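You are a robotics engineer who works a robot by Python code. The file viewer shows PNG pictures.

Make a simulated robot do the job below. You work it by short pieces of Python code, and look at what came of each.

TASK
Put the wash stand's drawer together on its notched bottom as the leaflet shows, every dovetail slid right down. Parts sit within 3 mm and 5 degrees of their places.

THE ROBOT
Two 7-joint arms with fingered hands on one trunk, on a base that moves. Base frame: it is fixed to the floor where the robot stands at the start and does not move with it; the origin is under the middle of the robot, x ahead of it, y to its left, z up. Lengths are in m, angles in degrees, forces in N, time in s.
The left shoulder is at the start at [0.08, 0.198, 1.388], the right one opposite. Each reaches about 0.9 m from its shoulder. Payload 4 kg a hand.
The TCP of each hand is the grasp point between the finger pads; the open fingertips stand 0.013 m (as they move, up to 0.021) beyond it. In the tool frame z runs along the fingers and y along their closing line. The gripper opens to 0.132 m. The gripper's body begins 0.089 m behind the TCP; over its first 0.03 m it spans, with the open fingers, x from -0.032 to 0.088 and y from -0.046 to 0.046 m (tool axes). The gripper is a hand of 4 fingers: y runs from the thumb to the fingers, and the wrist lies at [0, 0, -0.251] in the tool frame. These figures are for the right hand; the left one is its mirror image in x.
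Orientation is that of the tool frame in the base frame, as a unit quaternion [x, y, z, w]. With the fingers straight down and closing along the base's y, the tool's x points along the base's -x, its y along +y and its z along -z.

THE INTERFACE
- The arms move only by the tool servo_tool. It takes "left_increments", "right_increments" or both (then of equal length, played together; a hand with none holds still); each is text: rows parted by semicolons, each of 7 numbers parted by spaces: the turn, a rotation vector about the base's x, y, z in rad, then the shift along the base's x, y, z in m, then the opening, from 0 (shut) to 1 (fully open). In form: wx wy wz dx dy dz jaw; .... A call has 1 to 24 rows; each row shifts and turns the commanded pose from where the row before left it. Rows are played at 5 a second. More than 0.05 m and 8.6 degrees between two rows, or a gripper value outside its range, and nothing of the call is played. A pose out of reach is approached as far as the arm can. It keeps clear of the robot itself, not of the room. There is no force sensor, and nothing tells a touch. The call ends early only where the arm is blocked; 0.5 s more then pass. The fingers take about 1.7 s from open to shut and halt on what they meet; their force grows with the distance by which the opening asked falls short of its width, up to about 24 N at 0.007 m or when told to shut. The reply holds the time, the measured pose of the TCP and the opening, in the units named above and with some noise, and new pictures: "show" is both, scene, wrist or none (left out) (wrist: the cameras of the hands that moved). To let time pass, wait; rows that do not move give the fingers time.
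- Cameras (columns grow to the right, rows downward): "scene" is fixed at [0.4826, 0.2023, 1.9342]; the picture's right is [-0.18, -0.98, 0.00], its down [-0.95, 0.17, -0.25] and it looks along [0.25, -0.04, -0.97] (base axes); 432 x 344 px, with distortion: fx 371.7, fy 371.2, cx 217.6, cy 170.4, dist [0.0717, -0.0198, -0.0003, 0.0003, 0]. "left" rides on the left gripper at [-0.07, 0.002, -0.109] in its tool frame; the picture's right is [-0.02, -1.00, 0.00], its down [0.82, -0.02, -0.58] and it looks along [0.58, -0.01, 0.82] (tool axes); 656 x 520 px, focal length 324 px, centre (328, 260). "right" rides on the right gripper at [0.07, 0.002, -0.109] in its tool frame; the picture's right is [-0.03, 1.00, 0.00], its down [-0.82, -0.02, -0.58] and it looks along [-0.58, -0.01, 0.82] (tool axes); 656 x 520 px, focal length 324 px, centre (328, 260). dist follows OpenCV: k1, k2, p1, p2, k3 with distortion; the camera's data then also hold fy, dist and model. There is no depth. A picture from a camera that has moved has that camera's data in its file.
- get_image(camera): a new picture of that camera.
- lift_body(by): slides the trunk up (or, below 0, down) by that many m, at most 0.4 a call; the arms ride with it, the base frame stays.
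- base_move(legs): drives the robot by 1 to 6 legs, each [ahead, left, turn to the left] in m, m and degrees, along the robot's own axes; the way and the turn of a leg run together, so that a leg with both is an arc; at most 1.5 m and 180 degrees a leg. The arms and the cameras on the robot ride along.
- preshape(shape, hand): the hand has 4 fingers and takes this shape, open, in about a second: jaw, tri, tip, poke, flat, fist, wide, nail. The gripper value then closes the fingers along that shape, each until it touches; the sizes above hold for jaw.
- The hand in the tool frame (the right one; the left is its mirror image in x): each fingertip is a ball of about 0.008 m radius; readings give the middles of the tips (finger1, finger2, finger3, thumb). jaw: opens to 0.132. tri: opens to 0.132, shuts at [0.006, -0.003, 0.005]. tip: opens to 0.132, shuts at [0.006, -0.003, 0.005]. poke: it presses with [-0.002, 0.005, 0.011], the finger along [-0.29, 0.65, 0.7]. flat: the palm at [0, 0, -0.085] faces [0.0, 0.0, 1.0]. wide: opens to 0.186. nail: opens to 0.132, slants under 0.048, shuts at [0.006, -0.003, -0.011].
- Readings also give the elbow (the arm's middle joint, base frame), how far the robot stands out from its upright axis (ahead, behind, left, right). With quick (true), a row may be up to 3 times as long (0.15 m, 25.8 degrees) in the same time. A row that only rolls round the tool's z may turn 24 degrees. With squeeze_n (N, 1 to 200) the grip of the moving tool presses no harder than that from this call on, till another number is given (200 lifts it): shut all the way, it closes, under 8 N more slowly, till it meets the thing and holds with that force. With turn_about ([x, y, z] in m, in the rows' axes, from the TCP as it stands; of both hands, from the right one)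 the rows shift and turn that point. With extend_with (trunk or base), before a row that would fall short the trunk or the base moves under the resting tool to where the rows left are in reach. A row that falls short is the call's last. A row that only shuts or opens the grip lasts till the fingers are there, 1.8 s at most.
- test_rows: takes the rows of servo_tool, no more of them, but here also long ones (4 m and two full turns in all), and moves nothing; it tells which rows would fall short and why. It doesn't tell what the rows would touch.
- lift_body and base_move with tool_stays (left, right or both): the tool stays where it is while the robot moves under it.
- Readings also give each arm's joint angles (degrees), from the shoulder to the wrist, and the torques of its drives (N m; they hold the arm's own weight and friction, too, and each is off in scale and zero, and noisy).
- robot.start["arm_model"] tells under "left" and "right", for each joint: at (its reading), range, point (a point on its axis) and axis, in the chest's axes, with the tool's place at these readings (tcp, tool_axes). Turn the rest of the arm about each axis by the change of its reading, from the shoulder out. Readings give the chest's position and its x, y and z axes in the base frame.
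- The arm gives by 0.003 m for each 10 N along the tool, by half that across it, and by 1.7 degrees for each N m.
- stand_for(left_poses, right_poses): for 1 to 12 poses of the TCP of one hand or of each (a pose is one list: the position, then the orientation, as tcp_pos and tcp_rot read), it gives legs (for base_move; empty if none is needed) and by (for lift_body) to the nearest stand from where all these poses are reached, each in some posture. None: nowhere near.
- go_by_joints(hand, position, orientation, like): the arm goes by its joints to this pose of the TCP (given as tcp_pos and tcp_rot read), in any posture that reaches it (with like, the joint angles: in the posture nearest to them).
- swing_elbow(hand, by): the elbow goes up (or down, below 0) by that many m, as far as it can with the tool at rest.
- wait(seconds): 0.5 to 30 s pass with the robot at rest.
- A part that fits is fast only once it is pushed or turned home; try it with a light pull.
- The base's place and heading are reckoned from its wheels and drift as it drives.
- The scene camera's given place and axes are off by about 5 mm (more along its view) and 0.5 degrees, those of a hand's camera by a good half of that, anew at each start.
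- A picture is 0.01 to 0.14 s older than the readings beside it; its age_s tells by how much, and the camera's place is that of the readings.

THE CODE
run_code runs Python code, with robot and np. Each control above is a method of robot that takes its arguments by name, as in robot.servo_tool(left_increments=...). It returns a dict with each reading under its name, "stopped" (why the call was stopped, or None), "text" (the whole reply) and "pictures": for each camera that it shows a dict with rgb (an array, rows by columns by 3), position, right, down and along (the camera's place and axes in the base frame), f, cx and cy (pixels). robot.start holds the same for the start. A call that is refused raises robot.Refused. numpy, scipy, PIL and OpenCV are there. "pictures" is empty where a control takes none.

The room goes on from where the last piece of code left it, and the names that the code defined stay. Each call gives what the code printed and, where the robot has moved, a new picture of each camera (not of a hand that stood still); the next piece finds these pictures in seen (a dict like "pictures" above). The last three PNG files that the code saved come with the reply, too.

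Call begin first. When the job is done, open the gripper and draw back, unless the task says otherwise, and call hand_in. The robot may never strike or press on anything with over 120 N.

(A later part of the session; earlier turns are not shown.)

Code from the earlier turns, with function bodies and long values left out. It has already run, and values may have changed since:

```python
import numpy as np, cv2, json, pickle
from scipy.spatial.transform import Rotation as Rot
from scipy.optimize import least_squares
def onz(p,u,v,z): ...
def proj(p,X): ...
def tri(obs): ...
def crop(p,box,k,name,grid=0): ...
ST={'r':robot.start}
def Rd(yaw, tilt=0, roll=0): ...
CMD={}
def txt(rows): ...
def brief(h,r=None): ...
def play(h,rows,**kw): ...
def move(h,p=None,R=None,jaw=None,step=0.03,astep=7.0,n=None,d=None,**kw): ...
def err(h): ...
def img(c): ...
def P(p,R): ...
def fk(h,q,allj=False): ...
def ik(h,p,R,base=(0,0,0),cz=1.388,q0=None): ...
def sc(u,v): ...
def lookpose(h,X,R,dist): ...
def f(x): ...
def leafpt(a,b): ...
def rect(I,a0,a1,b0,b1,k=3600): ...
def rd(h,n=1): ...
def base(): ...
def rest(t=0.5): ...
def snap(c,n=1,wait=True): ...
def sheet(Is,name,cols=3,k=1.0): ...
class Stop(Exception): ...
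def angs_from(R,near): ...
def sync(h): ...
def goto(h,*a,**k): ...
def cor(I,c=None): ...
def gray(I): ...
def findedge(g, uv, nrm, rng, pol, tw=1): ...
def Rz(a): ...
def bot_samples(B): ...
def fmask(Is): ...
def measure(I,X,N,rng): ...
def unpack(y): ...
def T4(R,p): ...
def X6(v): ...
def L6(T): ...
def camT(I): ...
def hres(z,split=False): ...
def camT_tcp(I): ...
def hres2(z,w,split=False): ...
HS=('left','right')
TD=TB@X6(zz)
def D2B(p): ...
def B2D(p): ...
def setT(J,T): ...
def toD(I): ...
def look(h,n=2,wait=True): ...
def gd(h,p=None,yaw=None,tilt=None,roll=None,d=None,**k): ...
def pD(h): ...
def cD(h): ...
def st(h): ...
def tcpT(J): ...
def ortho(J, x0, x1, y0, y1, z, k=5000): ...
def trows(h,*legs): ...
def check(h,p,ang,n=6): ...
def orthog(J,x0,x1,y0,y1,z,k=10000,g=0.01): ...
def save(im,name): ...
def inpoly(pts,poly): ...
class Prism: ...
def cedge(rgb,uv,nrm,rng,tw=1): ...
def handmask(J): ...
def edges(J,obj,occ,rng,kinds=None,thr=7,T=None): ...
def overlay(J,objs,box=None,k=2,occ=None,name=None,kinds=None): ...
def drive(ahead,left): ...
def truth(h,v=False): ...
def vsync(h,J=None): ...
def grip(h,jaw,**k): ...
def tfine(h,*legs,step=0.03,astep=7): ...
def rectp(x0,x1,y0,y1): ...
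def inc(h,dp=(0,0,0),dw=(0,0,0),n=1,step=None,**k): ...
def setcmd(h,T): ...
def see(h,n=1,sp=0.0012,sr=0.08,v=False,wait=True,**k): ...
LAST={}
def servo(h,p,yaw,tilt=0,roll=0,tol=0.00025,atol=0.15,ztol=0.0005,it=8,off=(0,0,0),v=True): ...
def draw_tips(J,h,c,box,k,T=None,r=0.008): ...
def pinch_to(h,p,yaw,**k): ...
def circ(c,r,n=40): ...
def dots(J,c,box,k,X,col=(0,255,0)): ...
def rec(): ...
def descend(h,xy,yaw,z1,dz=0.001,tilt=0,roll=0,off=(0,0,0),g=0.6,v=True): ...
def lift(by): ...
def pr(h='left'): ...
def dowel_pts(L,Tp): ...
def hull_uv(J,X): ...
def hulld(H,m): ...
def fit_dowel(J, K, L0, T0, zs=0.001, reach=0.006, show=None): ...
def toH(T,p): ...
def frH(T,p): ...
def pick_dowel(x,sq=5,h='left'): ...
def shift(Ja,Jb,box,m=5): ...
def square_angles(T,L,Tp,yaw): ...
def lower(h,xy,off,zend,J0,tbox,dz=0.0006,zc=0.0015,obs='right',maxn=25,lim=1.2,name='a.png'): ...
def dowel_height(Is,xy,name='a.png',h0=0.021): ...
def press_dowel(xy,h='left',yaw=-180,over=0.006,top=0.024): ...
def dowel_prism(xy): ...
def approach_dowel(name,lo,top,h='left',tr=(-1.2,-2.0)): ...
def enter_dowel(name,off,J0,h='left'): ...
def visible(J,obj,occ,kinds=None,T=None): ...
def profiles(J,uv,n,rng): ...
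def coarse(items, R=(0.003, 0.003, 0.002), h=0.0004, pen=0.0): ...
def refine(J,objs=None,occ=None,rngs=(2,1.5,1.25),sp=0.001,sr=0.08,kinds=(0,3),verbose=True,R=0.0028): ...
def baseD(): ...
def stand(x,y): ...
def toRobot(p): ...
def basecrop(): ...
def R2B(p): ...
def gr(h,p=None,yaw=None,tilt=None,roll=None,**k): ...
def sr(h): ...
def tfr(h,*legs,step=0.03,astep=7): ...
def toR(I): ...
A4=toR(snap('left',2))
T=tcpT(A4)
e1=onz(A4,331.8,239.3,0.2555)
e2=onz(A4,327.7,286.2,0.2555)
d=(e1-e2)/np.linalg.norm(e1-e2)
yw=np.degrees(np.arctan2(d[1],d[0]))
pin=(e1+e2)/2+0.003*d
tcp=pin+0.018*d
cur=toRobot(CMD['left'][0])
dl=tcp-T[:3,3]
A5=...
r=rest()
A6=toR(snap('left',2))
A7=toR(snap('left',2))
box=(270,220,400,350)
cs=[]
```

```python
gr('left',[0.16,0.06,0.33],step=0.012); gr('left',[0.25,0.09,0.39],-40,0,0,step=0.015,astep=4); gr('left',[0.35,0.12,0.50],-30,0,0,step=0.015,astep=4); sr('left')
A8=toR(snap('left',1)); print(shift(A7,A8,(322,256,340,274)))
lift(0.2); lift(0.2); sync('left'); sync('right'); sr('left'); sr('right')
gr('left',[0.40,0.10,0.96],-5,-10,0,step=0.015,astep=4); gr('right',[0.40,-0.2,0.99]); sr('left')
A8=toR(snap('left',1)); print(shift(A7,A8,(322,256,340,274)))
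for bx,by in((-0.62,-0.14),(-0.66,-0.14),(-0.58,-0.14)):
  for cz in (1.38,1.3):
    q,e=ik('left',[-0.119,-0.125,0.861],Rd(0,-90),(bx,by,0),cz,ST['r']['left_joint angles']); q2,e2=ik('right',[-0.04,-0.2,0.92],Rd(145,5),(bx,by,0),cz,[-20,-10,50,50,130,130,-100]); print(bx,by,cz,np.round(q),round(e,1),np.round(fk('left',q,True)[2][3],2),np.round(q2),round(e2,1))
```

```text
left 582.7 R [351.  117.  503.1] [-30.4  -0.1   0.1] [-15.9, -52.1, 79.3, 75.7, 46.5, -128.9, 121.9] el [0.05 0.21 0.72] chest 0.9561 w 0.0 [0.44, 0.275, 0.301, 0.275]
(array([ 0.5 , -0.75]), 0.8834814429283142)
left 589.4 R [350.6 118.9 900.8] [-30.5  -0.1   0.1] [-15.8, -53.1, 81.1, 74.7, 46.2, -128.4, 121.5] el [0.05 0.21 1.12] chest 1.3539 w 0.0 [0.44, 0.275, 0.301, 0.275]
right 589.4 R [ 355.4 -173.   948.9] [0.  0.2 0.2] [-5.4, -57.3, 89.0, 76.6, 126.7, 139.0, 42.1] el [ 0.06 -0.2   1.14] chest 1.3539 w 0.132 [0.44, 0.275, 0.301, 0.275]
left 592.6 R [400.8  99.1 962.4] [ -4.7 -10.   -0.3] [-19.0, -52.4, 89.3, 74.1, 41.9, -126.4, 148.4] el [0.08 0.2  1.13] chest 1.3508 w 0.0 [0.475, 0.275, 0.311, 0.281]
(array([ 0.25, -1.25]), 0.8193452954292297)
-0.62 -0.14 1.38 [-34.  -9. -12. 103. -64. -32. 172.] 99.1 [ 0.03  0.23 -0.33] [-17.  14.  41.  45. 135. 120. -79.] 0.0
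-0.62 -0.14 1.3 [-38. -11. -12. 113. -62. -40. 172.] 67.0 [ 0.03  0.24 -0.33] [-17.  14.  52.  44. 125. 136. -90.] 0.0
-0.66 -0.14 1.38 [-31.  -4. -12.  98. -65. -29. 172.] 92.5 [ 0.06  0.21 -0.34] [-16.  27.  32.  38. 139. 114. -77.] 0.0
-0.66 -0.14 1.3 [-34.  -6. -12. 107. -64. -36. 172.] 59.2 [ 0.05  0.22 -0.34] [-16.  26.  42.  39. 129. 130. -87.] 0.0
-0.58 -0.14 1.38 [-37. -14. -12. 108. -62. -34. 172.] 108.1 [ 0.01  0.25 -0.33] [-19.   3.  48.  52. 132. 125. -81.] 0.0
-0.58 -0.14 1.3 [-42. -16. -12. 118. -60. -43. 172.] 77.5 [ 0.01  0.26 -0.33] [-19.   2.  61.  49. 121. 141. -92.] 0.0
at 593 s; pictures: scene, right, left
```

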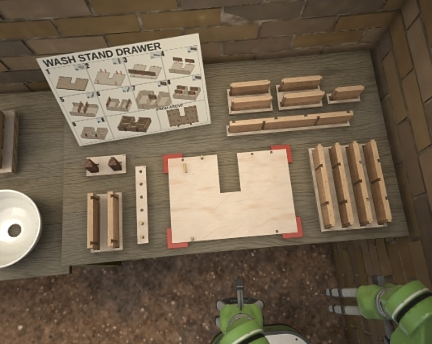

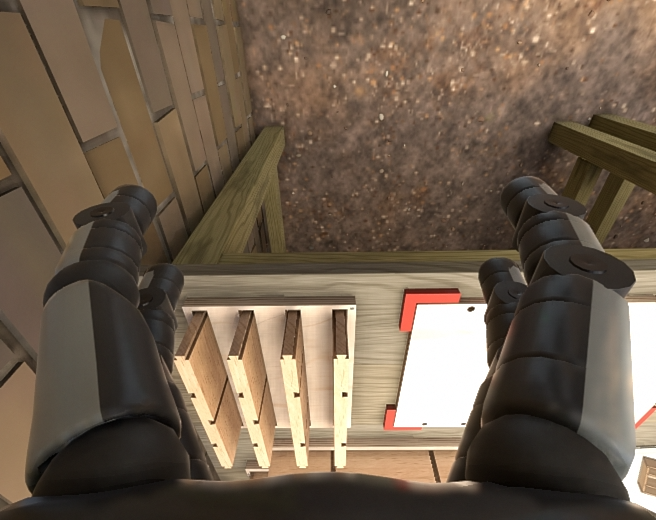

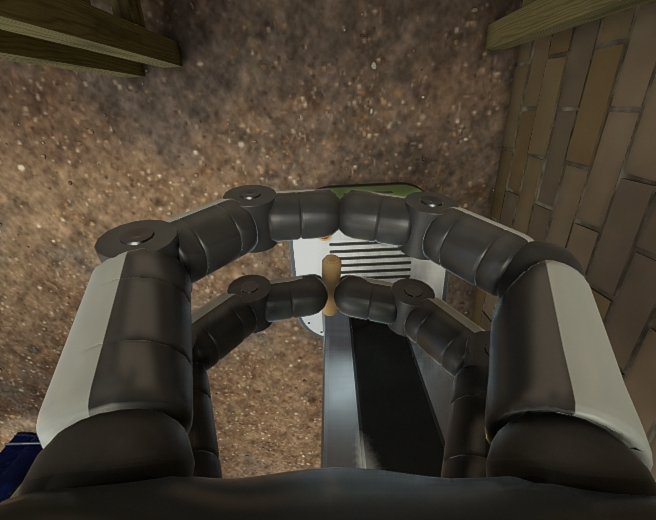

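```python
qc=np.array(ST['r']['left_joint angles']); res_=[]
for bx,by in((-0.62,-0.14),(-0.70,-0.14),(-0.76,-0.14),(-0.70,-0.19)):
  for cz in (1.25,1.15,1.05):
    for yaw in (0,-15,-30):
        q=qc.copy(); worst=0
        for s_ in np.linspace(0,1,7):
            q,e=ik('left',[-0.119,-0.125,0.861+0.0*(1-s_)],Rd(yaw,-10-80*s_),(bx,by,0),cz,q); worst=max(worst,e)
        if e<1: print(bx,by,cz,yaw,np.round(q),round(worst,1),np.round(fk('left',q,True)[2][3],2))
```

```text
-0.62 -0.14 1.25 -30 [-15. -23.   4. 104. 115. -18. -16.] 0.0 [-0.01  0.22 -0.32]
-0.62 -0.14 1.15 -15 [-33. -35.  24. 111. -55. -24. 155.] 0.0 [ 0.    0.25 -0.31]
-0.62 -0.14 1.15 -30 [-15. -34.  22. 113.  60. -21.  42.] 0.0 [-0.01  0.22 -0.31]
-0.62 -0.14 1.05 0 [-47. -36.  45. 108. -50. -61. 161.] 39.4 [ 0.05  0.22 -0.3 ]
-0.62 -0.14 1.05 -15 [-33. -31.  25. 126. -22. -41. 128.] 16.3 [ 0.02  0.23 -0.31]
-0.62 -0.14 1.05 -30 [-15. -31.  26. 126.  37. -39.  77.] 16.2 [ 0.01  0.22 -0.31]
-0.7 -0.14 1.25 -30 [-11. -12.   7.  91. 106. -22.  -5.] 0.0 [ 0.07  0.2  -0.33]
-0.7 -0.14 1.15 0 [-36. -21.  31.  92. -63. -44. 172.] 0.0 [ 0.08  0.19 -0.32]
-0.7 -0.14 1.15 -15 [-24. -23.  26.  99. -33. -18. 131.] 0.0 [ 0.06  0.21 -0.32]
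-0.7 -0.14 1.15 -30 [-11. -21.  24. 100.  63. -26.  42.] 0.0 [ 0.06  0.2  -0.32]
-0.7 -0.14 1.05 0 [-36. -24.  44.  97. -44. -51. 152.] 0.0 [ 0.1   0.18 -0.3 ]
-0.7 -0.14 1.05 -15 [-24. -26.  40. 105. -10. -35. 115.] 0.0 [ 0.08  0.2  -0.3 ]
-0.7 -0.14 1.05 -30 [-11. -24.  39. 105.  45. -40.  70.] 0.0 [ 0.08  0.2  -0.31]
-0.76 -0.14 1.25 -15 [-20. -19.  43.  55.  22.  14.  61.] 0.0 [ 0.12  0.18 -0.3 ]
-0.76 -0.14 1.25 -30 [ -9.  -1.   5.  81. 107. -24.  -5.] 0.0 [ 0.13  0.19 -0.33]
-0.76 -0.14 1.15 0 [-30.  -9.  25.  86. -61. -38. 167.] 0.0 [ 0.13  0.17 -0.32]
-0.76 -0.14 1.15 -15 [-20. -13.  26.  90. -19. -15. 116.] 0.0 [ 0.11  0.19 -0.32]
-0.76 -0.14 1.15 -30 [ -9.  -9.  21.  91.  66. -28.  40.] 0.0 [ 0.12  0.19 -0.32]
-0.76 -0.14 1.05 0 [-30. -10.  36.  93. -39. -47. 146.] 0.0 [ 0.14  0.16 -0.3 ]
-0.76 -0.14 1.05 -15 [-20. -13.  35.  98.  -2. -34. 108.] 0.0 [ 0.13  0.18 -0.31]
-0.76 -0.14 1.05 -30 [ -9. -11.  33.  97.  48. -41.  68.] 0.0 [ 0.14  0.19 -0.31]
-0.7 -0.19 1.25 -15 [-14. -26.  29.  80.  -6.   8.  92.] 0.0 [ 0.05  0.2  -0.32]
-0.7 -0.19 1.25 -30 [ -1. -16.  14.  87. 107. -34.  -0.] 0.0 [ 0.06  0.2  -0.33]
-0.7 -0.19 1.15 0 [-28. -25.  30.  97. -60. -35. 165.] 0.0 [ 0.06  0.21 -0.32]
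-0.7 -0.19 1.15 -15 [-14. -31.  35.  97.   6. -12.  90.] 0.0 [ 0.04  0.21 -0.31]
-0.7 -0.19 1.15 -30 [ -1. -24.  27.  99.  78. -36.  34.] 0.0 [ 0.06  0.2  -0.32]
-0.7 -0.19 1.05 0 [-28. -28.  43. 103. -36. -45. 143.] 0.0 [ 0.08  0.2  -0.3 ]
-0.7 -0.19 1.05 -15 [-14. -30.  41. 108.  10. -33.  98.] 0.0 [ 0.06  0.2  -0.3 ]
-0.7 -0.19 1.05 -30 [ -1. -27.  40. 105.  61. -46.  61.] 0.0 [ 0.08  0.2  -0.3 ]
at 593 s; pictures: none, as the robot has not moved
```

```python
gr('left',[0.42,0.12,0.97],-5,0,0,step=0.015,astep=3); gr('right',[0.40,-0.17,0.98],60,0,0)
stand(-0.48,-0.09); st('left'); st('right')
for h in HS: vsync(h,see(h,v=True,R=0.008,sp=0.004,sr=0.4))
gd('left',[-0.04,0.05,0.035],0,0,0,step=0.012,astep=3); st('left')
gd('right',[-0.03,-0.10,0.10],80,0,0); gd('right',[-0.03,-0.08,0.045],80,-10,0); st('right')
J=see('left',3,v=True); K=see('right',3,v=True); T=tcpT(J)
u=proj(K,frH(T,[0.02,0,-0.003]))[0]
save(np.hstack([crop(J,(290,240,370,330),10,None,10),crop(K,(u[0]-45,u[1]-45,u[0]+46,u[1]+46),10,None,10)[:900]]),'a.png')
```

```text
base at [-0.481  -0.0888] [0.1986, 0.0889, -5.4] None
left t=599.7 D=[-58.9  33.5 140.7] ang=[-4.3  0.1 -0.1] err=[0. 0. 0.] w=0.0 q=[-12.8, -40.2, 96.3, 54.8, 57.1, -144.3, 155.4] el=[-0.35  0.1   0.31]
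right t=599.7 D=[ -75.7 -256.9  149.9] ang=[60.4  0.3 -0.2] err=[0. 0. 0.] w=132.0 q=[-5.1, -44.1, 92.2, 67.3, 113.7, 155.1, -31.4] el=[-0.37 -0.28  0.3 ]
  refine left (137, 138, 0.06) shift [ 0.39 -0.8  -0.5 ] [-0.06 -0.08 -0.13] bias [-2.3 -1.  -1. ]
  refine right (328, 328, 0.09) shift [-2.68  0.63 -1.39] [-0.    0.05 -0.13] bias [-2.1 -0.6 -1. ]
left t=603.3 D=[-39.6  52.1  36. ] ang=[-0.1  0.  -0.2] err=[0.4 2.1 1. ] w=0.0 q=[-9.4, -30.7, 75.7, 54.7, 43.1, -124.0, 142.3] el=[-0.34  0.1   0.28]
right t=606.6 D=[-27.9 -80.1  45.3] ang=[79.9 -9.9 -0.1] err=[ 2.1 -0.1  0.3] w=132.0 q=[-24.0, -15.0, 55.6, 64.7, 145.5, 123.6, -6.9] el=[-0.32 -0.25  0.25]
  refine left (43, 43, 0.13) shift [ 0.55 -0.36  0.12] [ 0.05 -0.01 -0.07] bias [-2.3 -1.  -1. ]
  refine right (222, 279, 0.13) shift [-0.39  0.09  1.99] [ 0.01 -0.02 -0.11] bias [-2.2 -0.6 -0.7]
at 608 s; pictures: scene, right, left, a.png
```

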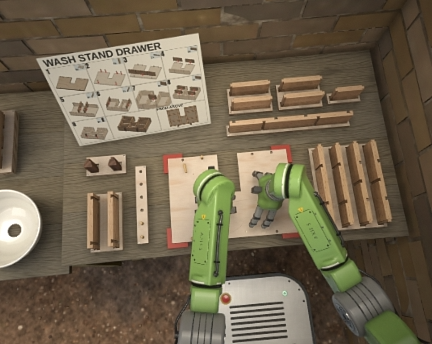

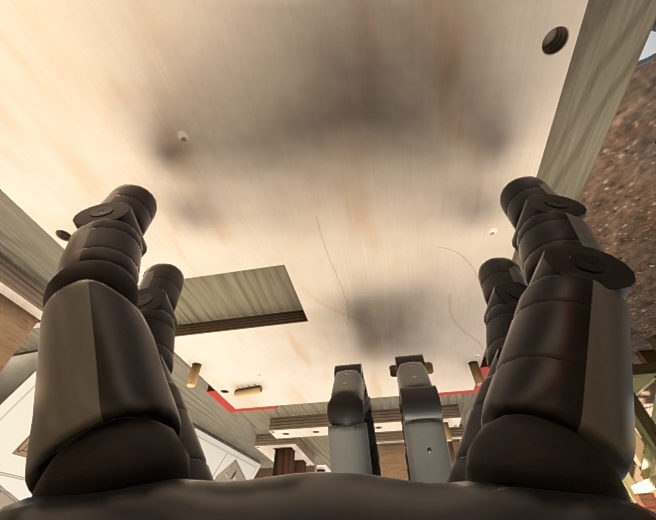

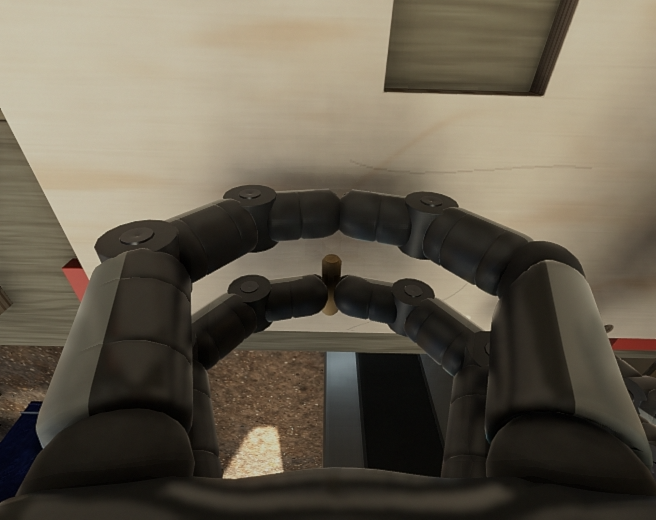

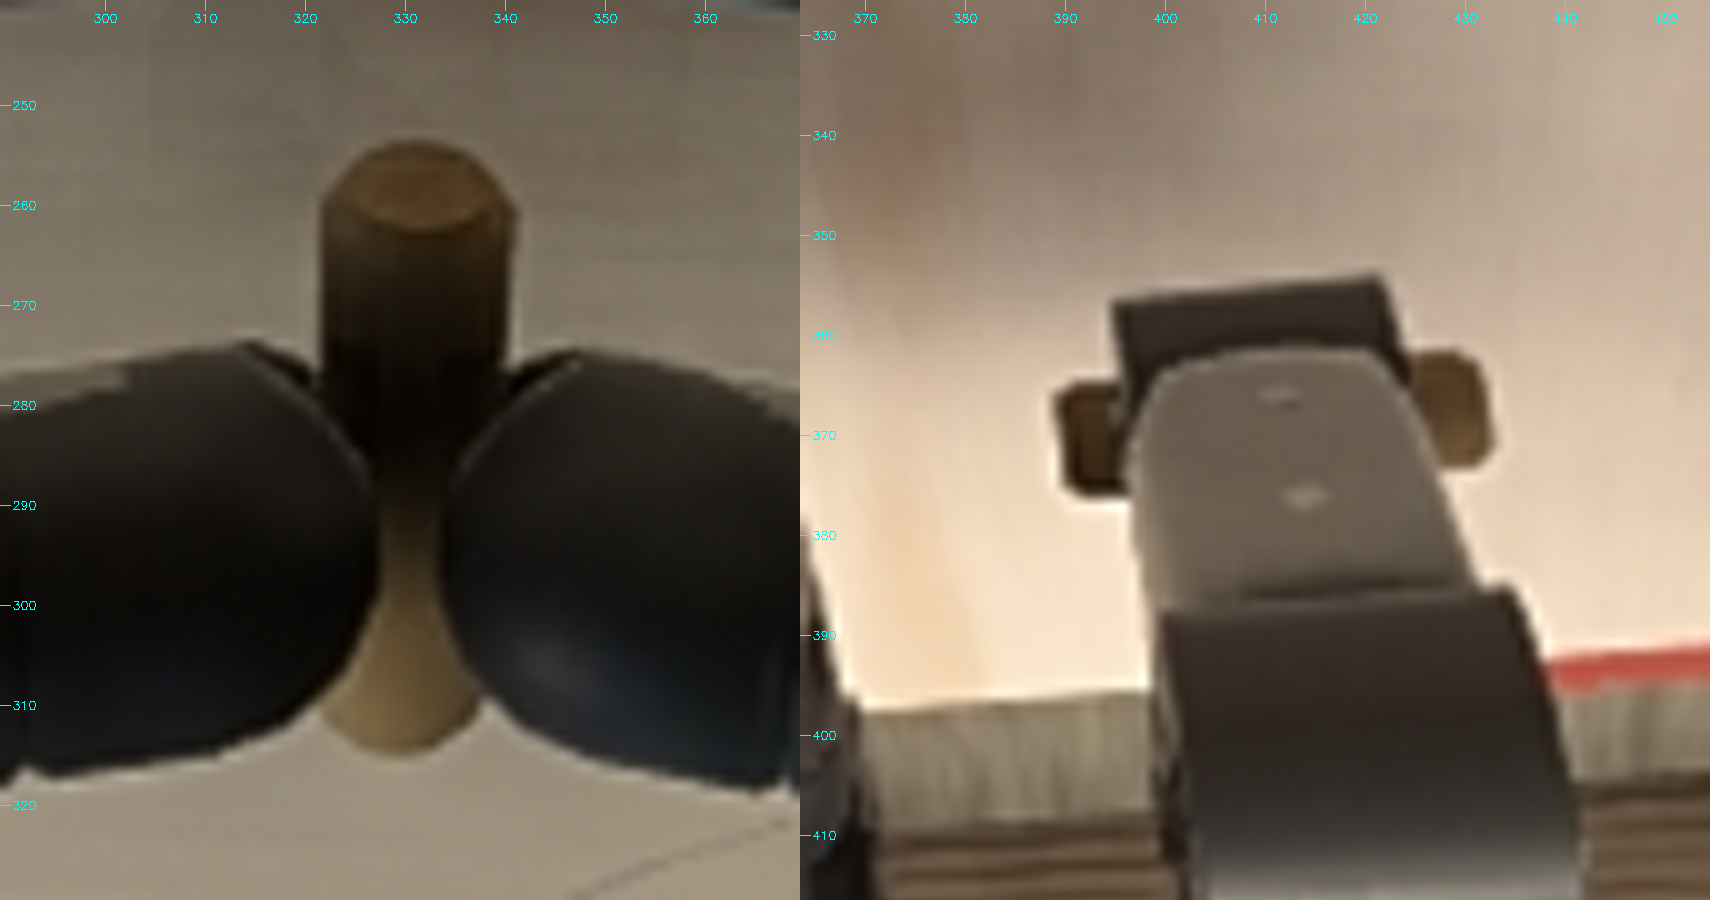

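```python
libE=r'''
def dpts(E1,E2):
    a=(E2-E1)/np.linalg.norm(E2-E1); c=(E1+E2)/2; e1=np.cross(a,[0.3,1.,0.2]); e1/=np.linalg.norm(e1); e2=np.cross(a,e1)
    th=np.linspace(0,2*np.pi,48,endpoint=False); C=np.cos(th)[:,None]*e1+np.sin(th)[:,None]*e2
    return np.vstack([c-0.015*a+0.0031*C,c-0.0135*a+0.004*C,c+0.0135*a+0.004*C,c+0.015*a+0.0031*C]),c-0.015*a,c+0.015*a
def fit_dowel2(Is,E1,E2,reach,show='a.png',sig=0.003,rngs=(4,2.5,1.5,1.25)):
    v=np.zeros(6)
    for I in Is: I['rgbf']=I['rgb'].astype(np.float32)
    for rng in rngs:
        X,a,b=dpts(E1+v[:3],E2+v[3:]); Ms=[]
        for I,(r1,r2) in zip(Is,reach):
            H,_=hull_uv(I,X); Hc=np.vstack([H,H[:1]]); s=np.r_[0,np.cumsum(np.linalg.norm(np.diff(Hc,axis=0),axis=1))]
            q=np.arange(0,s[-1],0.8); f=lambda q:np.c_[np.interp(q%s[-1],s,Hc[:,0]),np.interp(q%s[-1],s,Hc[:,1])]
            uv=f(q); t=f(q+0.7)-f(q-0.7); t/=np.linalg.norm(t,axis=1)[:,None]; n=np.c_[t[:,1],-t[:,0]]
            u0,u1=proj(I,[a,b]); sx=(uv-u0)@(u1-u0)/((u1-u0)@(u1-u0))*0.03; ok=(sx<r1)|(sx>0.03-r2)
            off,sg=cedge(I['rgbf'],uv[ok],n[ok],rng,0); Ms.append((uv[ok]+off[:,None]*n[ok])[sg>3])
        def f(v):
            X,_,_=dpts(E1+v[:3],E2+v[3:]); r=np.concatenate([hulld(hull_uv(I,X)[0],m) for I,m in zip(Is,Ms)])
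            return np.r_[np.sign(r)*np.sqrt(np.log1p((r/0.4)**2)),v/sig]
        v=least_squares(f,v,x_scale=1e-3).x
    X,a,b=dpts(E1+v[:3],E2+v[3:]); cs=[]
    for I,m in zip(Is,Ms):
        u=proj(I,(a+b)/2)[0]; box=(int(u[0])-38,int(u[1])-40,int(u[0])+38,int(u[1])+40); c=crop(I,box,10,None)
        H,_=hull_uv(I,X); cv2.polylines(c,[((H-box[:2]+.5)*10).astype(np.int32)],True,(0,255,0),1)
        for p in m: cv2.circle(c,tuple(((p-box[:2]+.5)*10).astype(int).tolist()),2,(255,0,0),-1)
        cs.append(c)
    if show: save(np.hstack(cs),show)
    return a,b
'''
exec(libE)
e1,_=tri([(J,331,258),(K,389.7,370.6)]); e2,_2=tri([(J,329.3,310.5),(K,432,367)]); print(toH(T,e1),toH(T,e2),_,_2,np.linalg.norm(e1-e2))
a,b=fit_dowel2([J,K],e1,e2,[(0.007,0.0),(0.004,0.004)]); UP,LO=toH(T,a),toH(T,b); print(UP,LO)
JN=J
```

```text
[ 0.0071  0.0003 -0.0004] [ 0.0357 -0.     -0.0007] [0.0001, 0.0001] [0.0001, 0.0001] 0.028615224857714932
[ 0.007   0.0001 -0.0007] [ 0.0369 -0.      0.0009]
at 608 s; pictures: a.png
```

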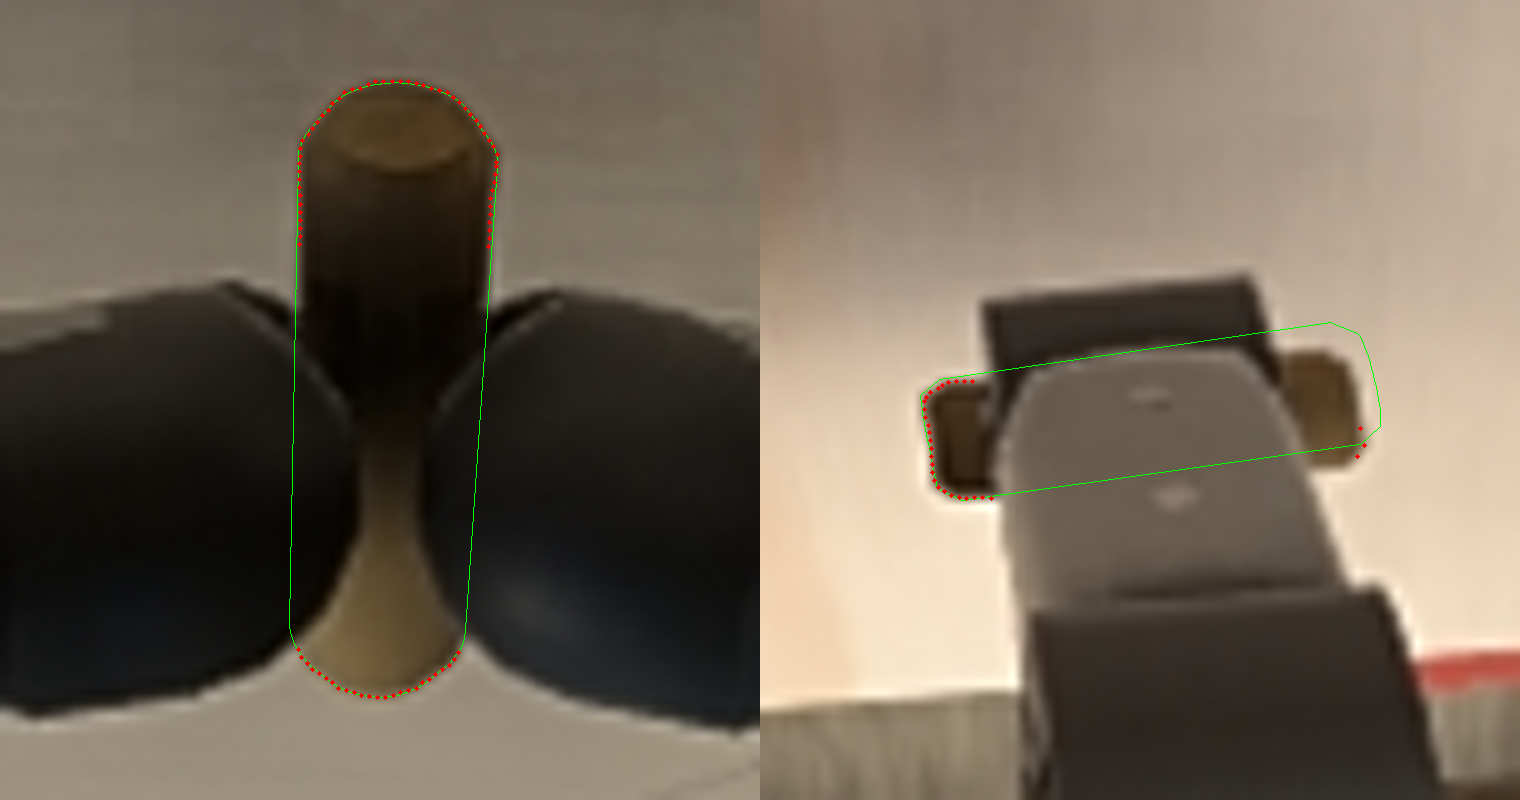

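```python
def dpts(E1,E2):
    a=(E2-E1)/np.linalg.norm(E2-E1); e1=np.cross(a,[0.3,1.,0.2]); e1/=np.linalg.norm(e1); e2=np.cross(a,e1)
    th=np.linspace(0,2*np.pi,48,endpoint=False); C=np.cos(th)[:,None]*e1+np.sin(th)[:,None]*e2
    return np.vstack([E1+0.0031*C,E1+0.0015*a+0.00395*C,E2-0.0015*a+0.00395*C,E2+0.0031*C]),E1,E2
a,b=fit_dowel2([J,K],e1,e2,[(0.007,0.0),(0.004,0.004)],rngs=(2,1.5,1.25)); UP,LO=toH(T,a),toH(T,b); print(UP,LO,np.linalg.norm(a-b))
```

```text
[ 0.0069  0.0001 -0.0005] [ 0.0355  0.0001 -0.0007] 0.028576282705307758
at 608 s; pictures: a.png
```

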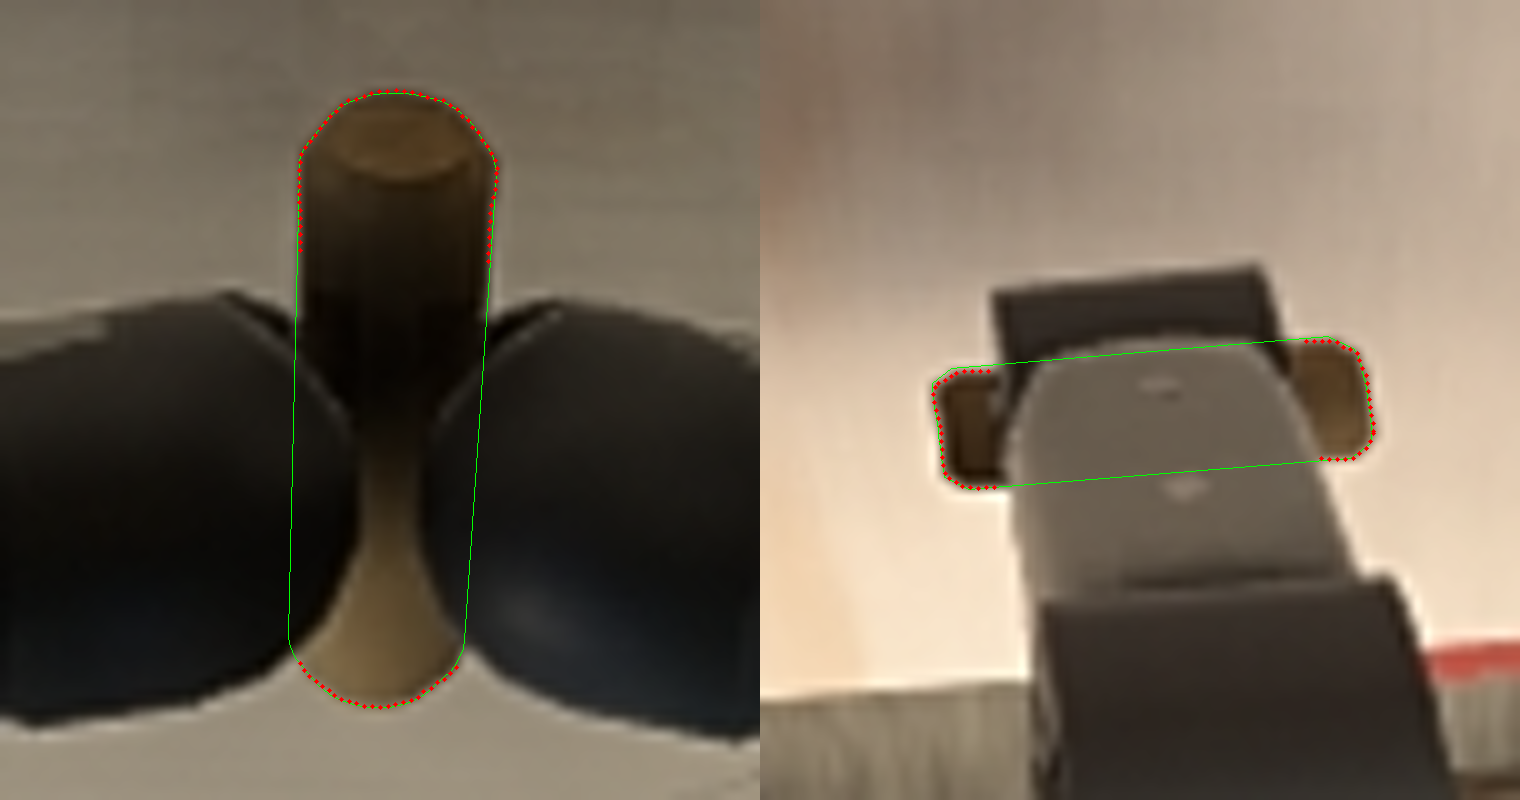

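```python
vsync('left',J); vsync('right',K)
gd('left',[0.02,0.05,0.085],0,0,0,step=0.012); gd('right',[0.04,-0.08,0.095],85,-8,0)
J=see('left',3,v=True); K=see('right',3,v=True); T=tcpT(J)
a,b=fit_dowel2([J,K],frH(T,UP),frH(T,LO),[(0.007,0.0),(0.004,0.004)],rngs=(3,2,1.5,1.25)); UP2,LO2=toH(T,a),toH(T,b); print(UP2,LO2,np.linalg.norm(a-b))
```

```text
refine left (112, 120, 0.08) shift [1.16 0.11 0.56] [ 0.04 -0.13 -0.06] bias [-2.1 -1.  -0.9]
  refine right (291, 322, 0.1) shift [ 0.45 -0.12  1.44] [ 0.02  0.03 -0.15] bias [-2.1 -0.6 -0.5]
[ 0.0069  0.0001 -0.0006] [ 0.0355  0.0001 -0.0007] 0.028562395591436137
at 611 s; pictures: scene, right, left, a.png
```

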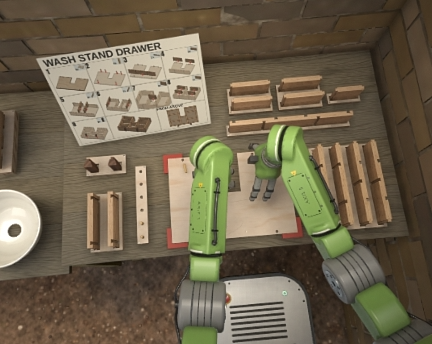

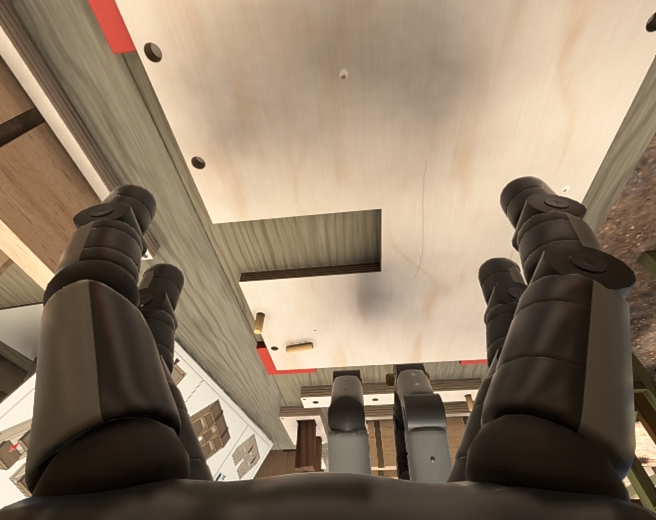

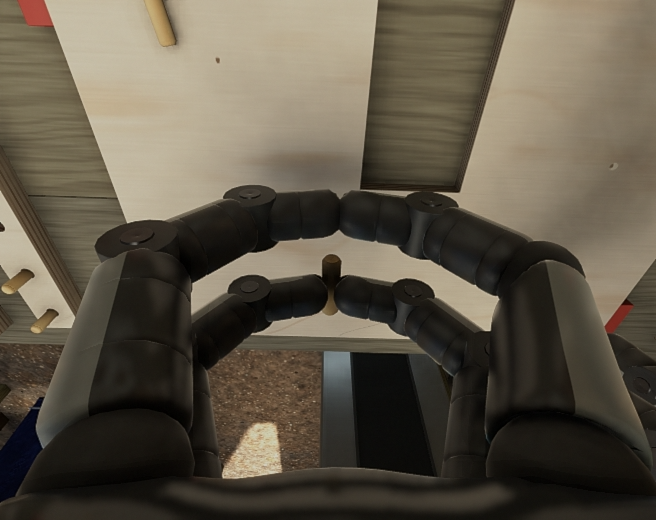

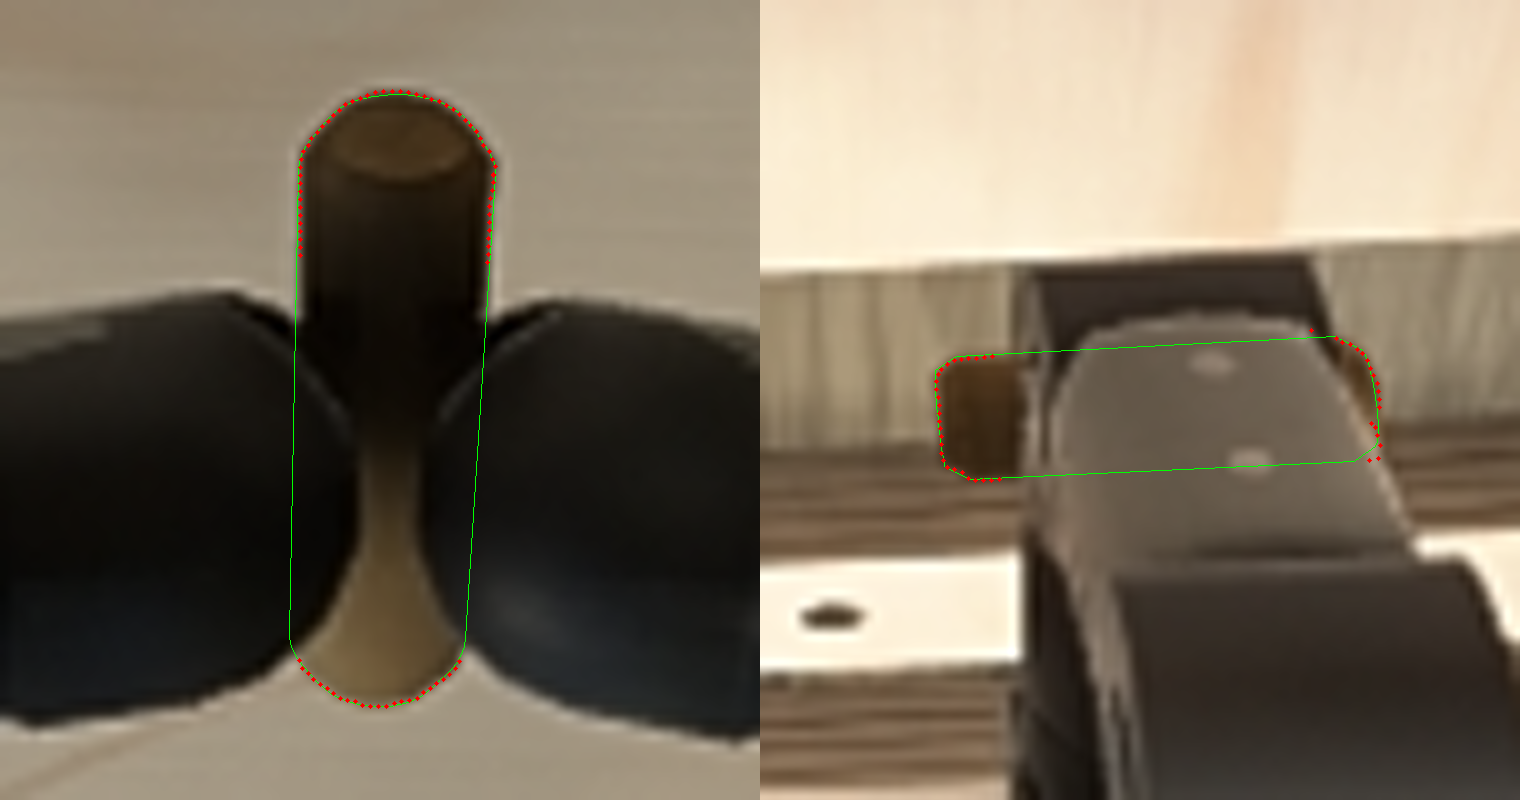

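```python
vsync('left',J); vsync('right',K)
gd('right',[-0.05,-0.2,0.16],60,0,0); gr('right',[0.35,-0.2,0.97],0,0,0)
gd('left',[-0.03,-0.04,0.13],-12,-25,0,step=0.015,astep=4); st('left')
def held(J0=None):
    J=look('left',1); print('  in hand',shift(JN,J,(322,254,341,272))); return J
held()
gr('left',[0.52,0.05,0.96],-12,-35,0,step=0.015,astep=4); st('left')
stand(-0.62,-0.13); gr('left',[0.60,0.03,0.95],-12,-45,0,step=0.015,astep=4); st('left'); held()
stand(-0.72,-0.13); st('left'); st('right'); held()
```

```text
left t=618.5 D=[-27.8 -40.  129.2] ang=[-12.  -25.2   0. ] err=[ 2.2 -0.  -0.8] w=0.0 q=[-25.5, -47.3, 79.4, 77.8, 26.7, -103.1, 134.6] el=[-0.41  0.11  0.29]
  in hand (array([ 1.5, -5. ]), 0.3873900771141052)
left t=620.6 D=[ 42.6 -33.8 129.6] ang=[-11.7 -35.1   0.1] err=[4.1 1.7 0.4] w=0.0 q=[-20.9, -37.9, 71.8, 75.2, 20.7, -88.5, 124.8] el=[-0.38  0.1   0.27]
base at [-0.6181 -0.1274] [0.0583, 0.0642, -5.3] None
left t=624.4 D=[-15.9 -92.3 119. ] ang=[-11.3 -44.6   0.2] err=[ 2.5  0.2 -0.2] w=0.0 q=[-19.7, -23.4, 61.8, 65.7, 12.9, -70.2, 118.6] el=[-0.48  0.05  0.26]
  in hand (array([3.25, 2.75]), 0.7986395955085754)
base at [-0.7221 -0.133 ] [-0.0457, 0.0691, -5.7] None
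left t=626.8 D=[-122.1  -97.7  121. ] ang=[-11.4 -45.    0.1] err=[0. 0. 0.] w=0.0 q=[-19.8, -23.5, 61.7, 65.8, 12.6, -69.8, 118.5] el=[-0.58  0.04  0.26]
right t=626.8 D=[-372.4 -332.8  138.8] ang=[ 0.3 -0.2 -0.1] err=[0. 0. 0.] w=132.0 q=[0.6, -51.9, 80.8, 87.1, 113.3, 155.7, 22.6] el=[-0.66 -0.33  0.29]
  in hand (array([-2., -5.]), 0.7898832559585571)
at 627 s; pictures: scene, right, left
```

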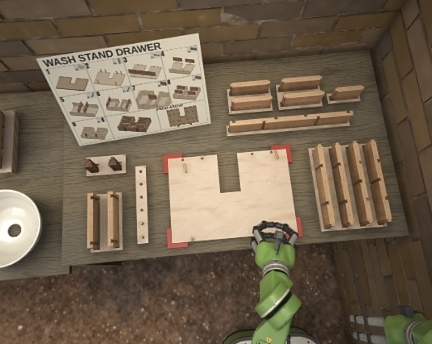

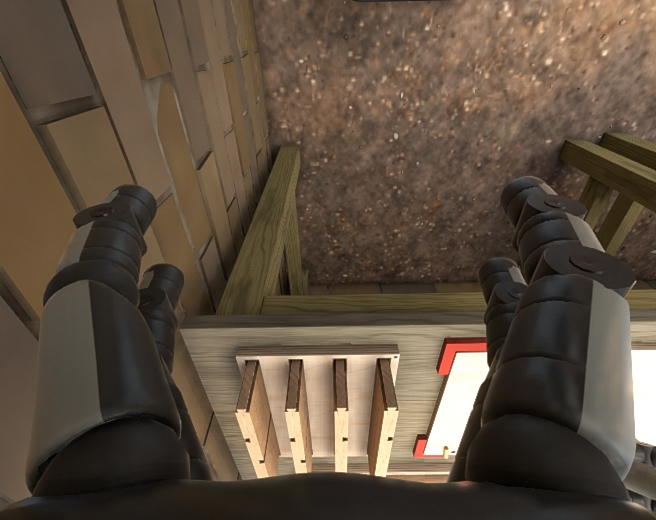

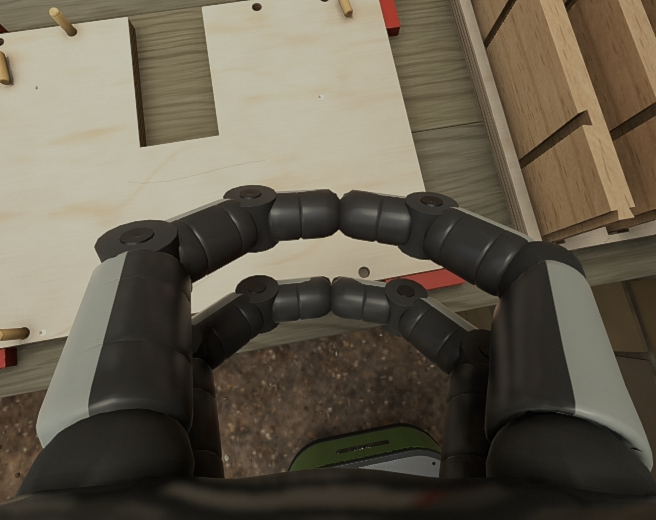

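```python
gd('left',[-0.22,-0.05,0.14],-12,-10,0,jaw=0.2); gr('right',[0.40,-0.17,0.99],0,0,0)
stand(-0.40,-0.10); st('left'); st('right')
vsync('left',see('left',v=True,R=0.008,sp=0.004,sr=0.4))
gd('left',[0.11,-0.10,0.09],0,0,0); J=see('left',3,v=True); st('left')
save(orthog(J,0.04,0.15,-0.2,-0.05,0.004,k=9000),'a.png')
```

```text
base at [-0.4013 -0.0966] [0.2771, 0.0731, -5.3] None
left t=633.9 D=[104.8  -9.5 138.6] ang=[-11.4 -10.1   0.2] err=[0. 0. 0.] w=25.1 q=[-15.4, -24.6, 84.9, 49.4, 42.5, -123.6, 136.2] el=[-0.23  0.08  0.32]
right t=633.9 D=[   7.6 -263.3  158.8] ang=[0.6 0.1 0.1] err=[0. 0. 0.] w=132.0 q=[-5.2, -40.6, 86.3, 71.5, 108.8, 160.6, 23.9] el=[-0.28 -0.29  0.3 ]
  refine left (229, 236, 0.07) shift [-0.29 -2.02  0.64] [-0.15 -0.07 -0.24] bias [-2.3 -2.6 -0.4]
  refine left (145, 146, 0.11) shift [ 0.02 -0.   -0.12] [-0.01 -0.06 -0.22] bias [-2.3 -2.6 -0.4]
left t=636.7 D=[113.7 -97.8  90.9] ang=[ 0.  -0.1 -0.1] err=[3.7 2.2 0.9] w=25.1 q=[-25.1, -0.8, 72.8, 26.0, 41.4, -121.1, 156.0] el=[-0.17  0.03  0.34]
at 637 s; pictures: scene, right, left, a.png
```

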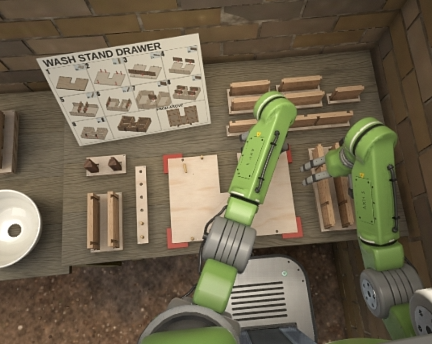

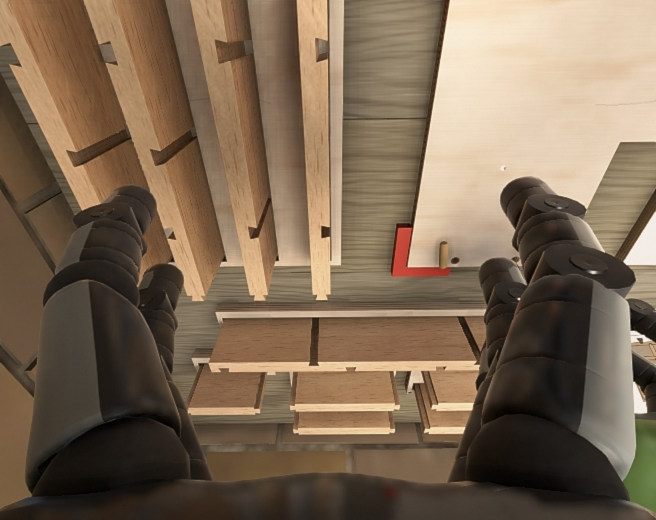

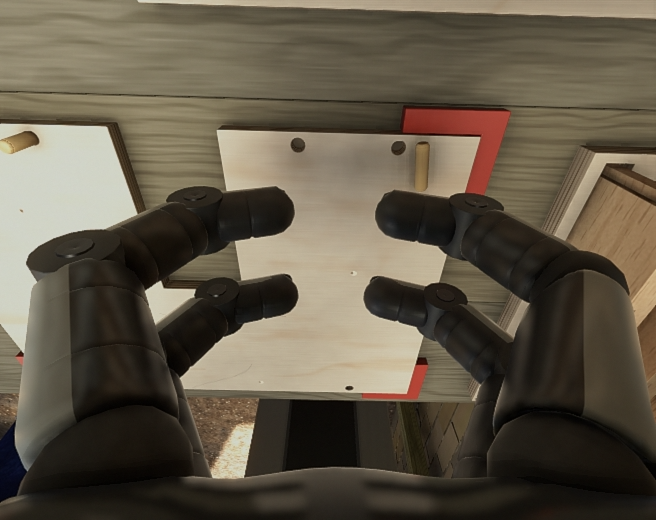

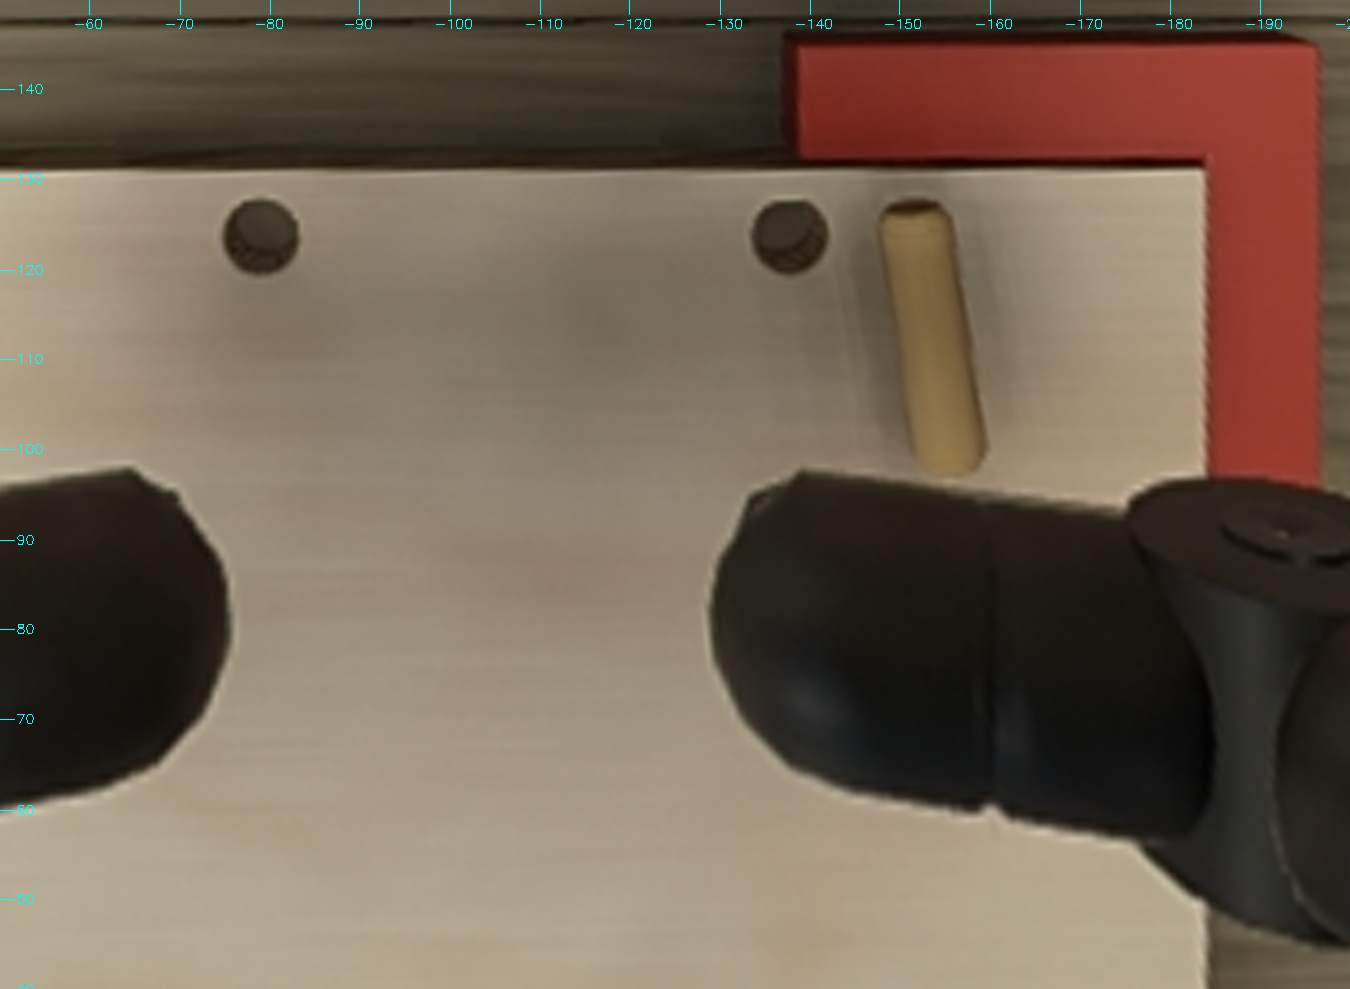

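```python
libF=r'''
RB={'left':np.radians([0,0,-0.2]),'right':np.radians([0,0,-0.2])}
_refine0=refine
def refine(J,**k):
    h=J['cam']
    if 'prior0' not in J:
        J['prior0']=J['prior']; T=J['prior']; piv=(T@[0,0,0.15,1])[:3]; R=Rot.from_rotvec(RB[h]).as_matrix(); J['prior']=T4(R,piv-R@piv)@T
    _refine0(J,**k)
    if J['fit'][0]>80: RB[h]=RB[h]+J['dv'][3:]*np.array([0.1,0.1,0.15 if k.get('R',0)<0.004 else 0.8])
    return J
def nail_pick(c,yaw,jaw,h='left',along=0.003,sq=5):
    d=np.array([np.cos(np.radians(yaw)),np.sin(np.radians(yaw)),0]); tcp=np.array([*c,0])+(along+0.018)*d
    gd(h,tcp+[0,0,0.03],yaw,0,0,jaw=0.14); servo(h,tcp+[0,0,0.012],yaw,tol=0.0005,atol=0.4,ztol=0.002,it=4) if vsync(h) and gd(h,tcp+[0,0,0.013],yaw,0,0,step=0.008) else 0
    zc=CMD[h][0][2]-TD[2,3]
    for z in (0.004,0.0,-0.002,-0.0035):
        T=tcpT(LAST[h]); inc(h,[*(0.7*(tcp-T[:3,3])[:2]),z-zc],n=2); zc=z; J=see(h)
        print('  cmd %.1f'%(z*1000),np.round((tcpT(J)[:3,3]-tcp)*1000,1),np.round(np.array(ST['r'][h+'_fingertips'])[:,2]*1000,1),ST['r'][h+'_joint torques'][1:4])
    cs=[J]; r=grip(h,jaw,squeeze_n=sq); rest(); print(ST['r'][h+'_fingertips']); cs.append(see(h))
    inc(h,[0,0,0.016],step=0.008); cs.append(see(h,2)); print(ST['r'][h+'_fingertips']); vsync(h,cs[-1])
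    sheet([(255*(crop(a,(285,235,375,335),6,None,10)/255.)**0.6).astype(np.uint8) for a in cs],'a.png',3)
    return cs[-1]
'''
exec(libF)
vsync('right',see('right',R=0.006,sp=0.003,v=True)); gd('right',[0.0,-0.32,0.16])
vsync('left')
JN=nail_pick((0.1125,-0.1538),7.0,0.004)
```

```text
refine right (91, 93, 0.07) shift [-0.06 -1.58  1.13] [ 0.02  0.01 -0.05] bias [-2.2 -1.9  0.4]
  servo 0 [-0.77  0.31 -1.76] [ 0.01 -0.16 -0.2 ] (61, 64, 0.05)
  servo 2 [-0.25  0.28  1.22] [ 0.01 -0.25  0.29] (60, 63, 0.07)
  cmd 4.0 [0.4 0.2 3.8] [-10.5 -11.7 -10.6 -12. ] [16.48, 11.07, 6.61]
  cmd 0.0 [ 0.1  0.4 -0.2] [-10.5 -11.7 -10.6 -12. ] [16.13, 11.31, 6.74]
  cmd -2.0 [-0.1  0.1 -2.1] [-10.5 -11.7 -10.6 -12. ] [16.0, 11.21, 6.44]
  cmd -3.5 [ 0.  -0.3 -2.3] [-10.5 -11.7 -10.6 -12. ] [15.54, 10.16, 6.44]
[[-0.0184, 0.0048, -0.0121], [0.0176, 0.0091, -0.0102], [0.0171, -0.0095, -0.0107], [-0.0181, -0.0069, -0.0128]]
[[-0.0184, 0.0048, -0.0121], [0.0176, 0.0091, -0.0102], [0.0171, -0.0095, -0.0107], [-0.0181, -0.0069, -0.0128]]
at 653 s; pictures: scene, right, left, a.png
```

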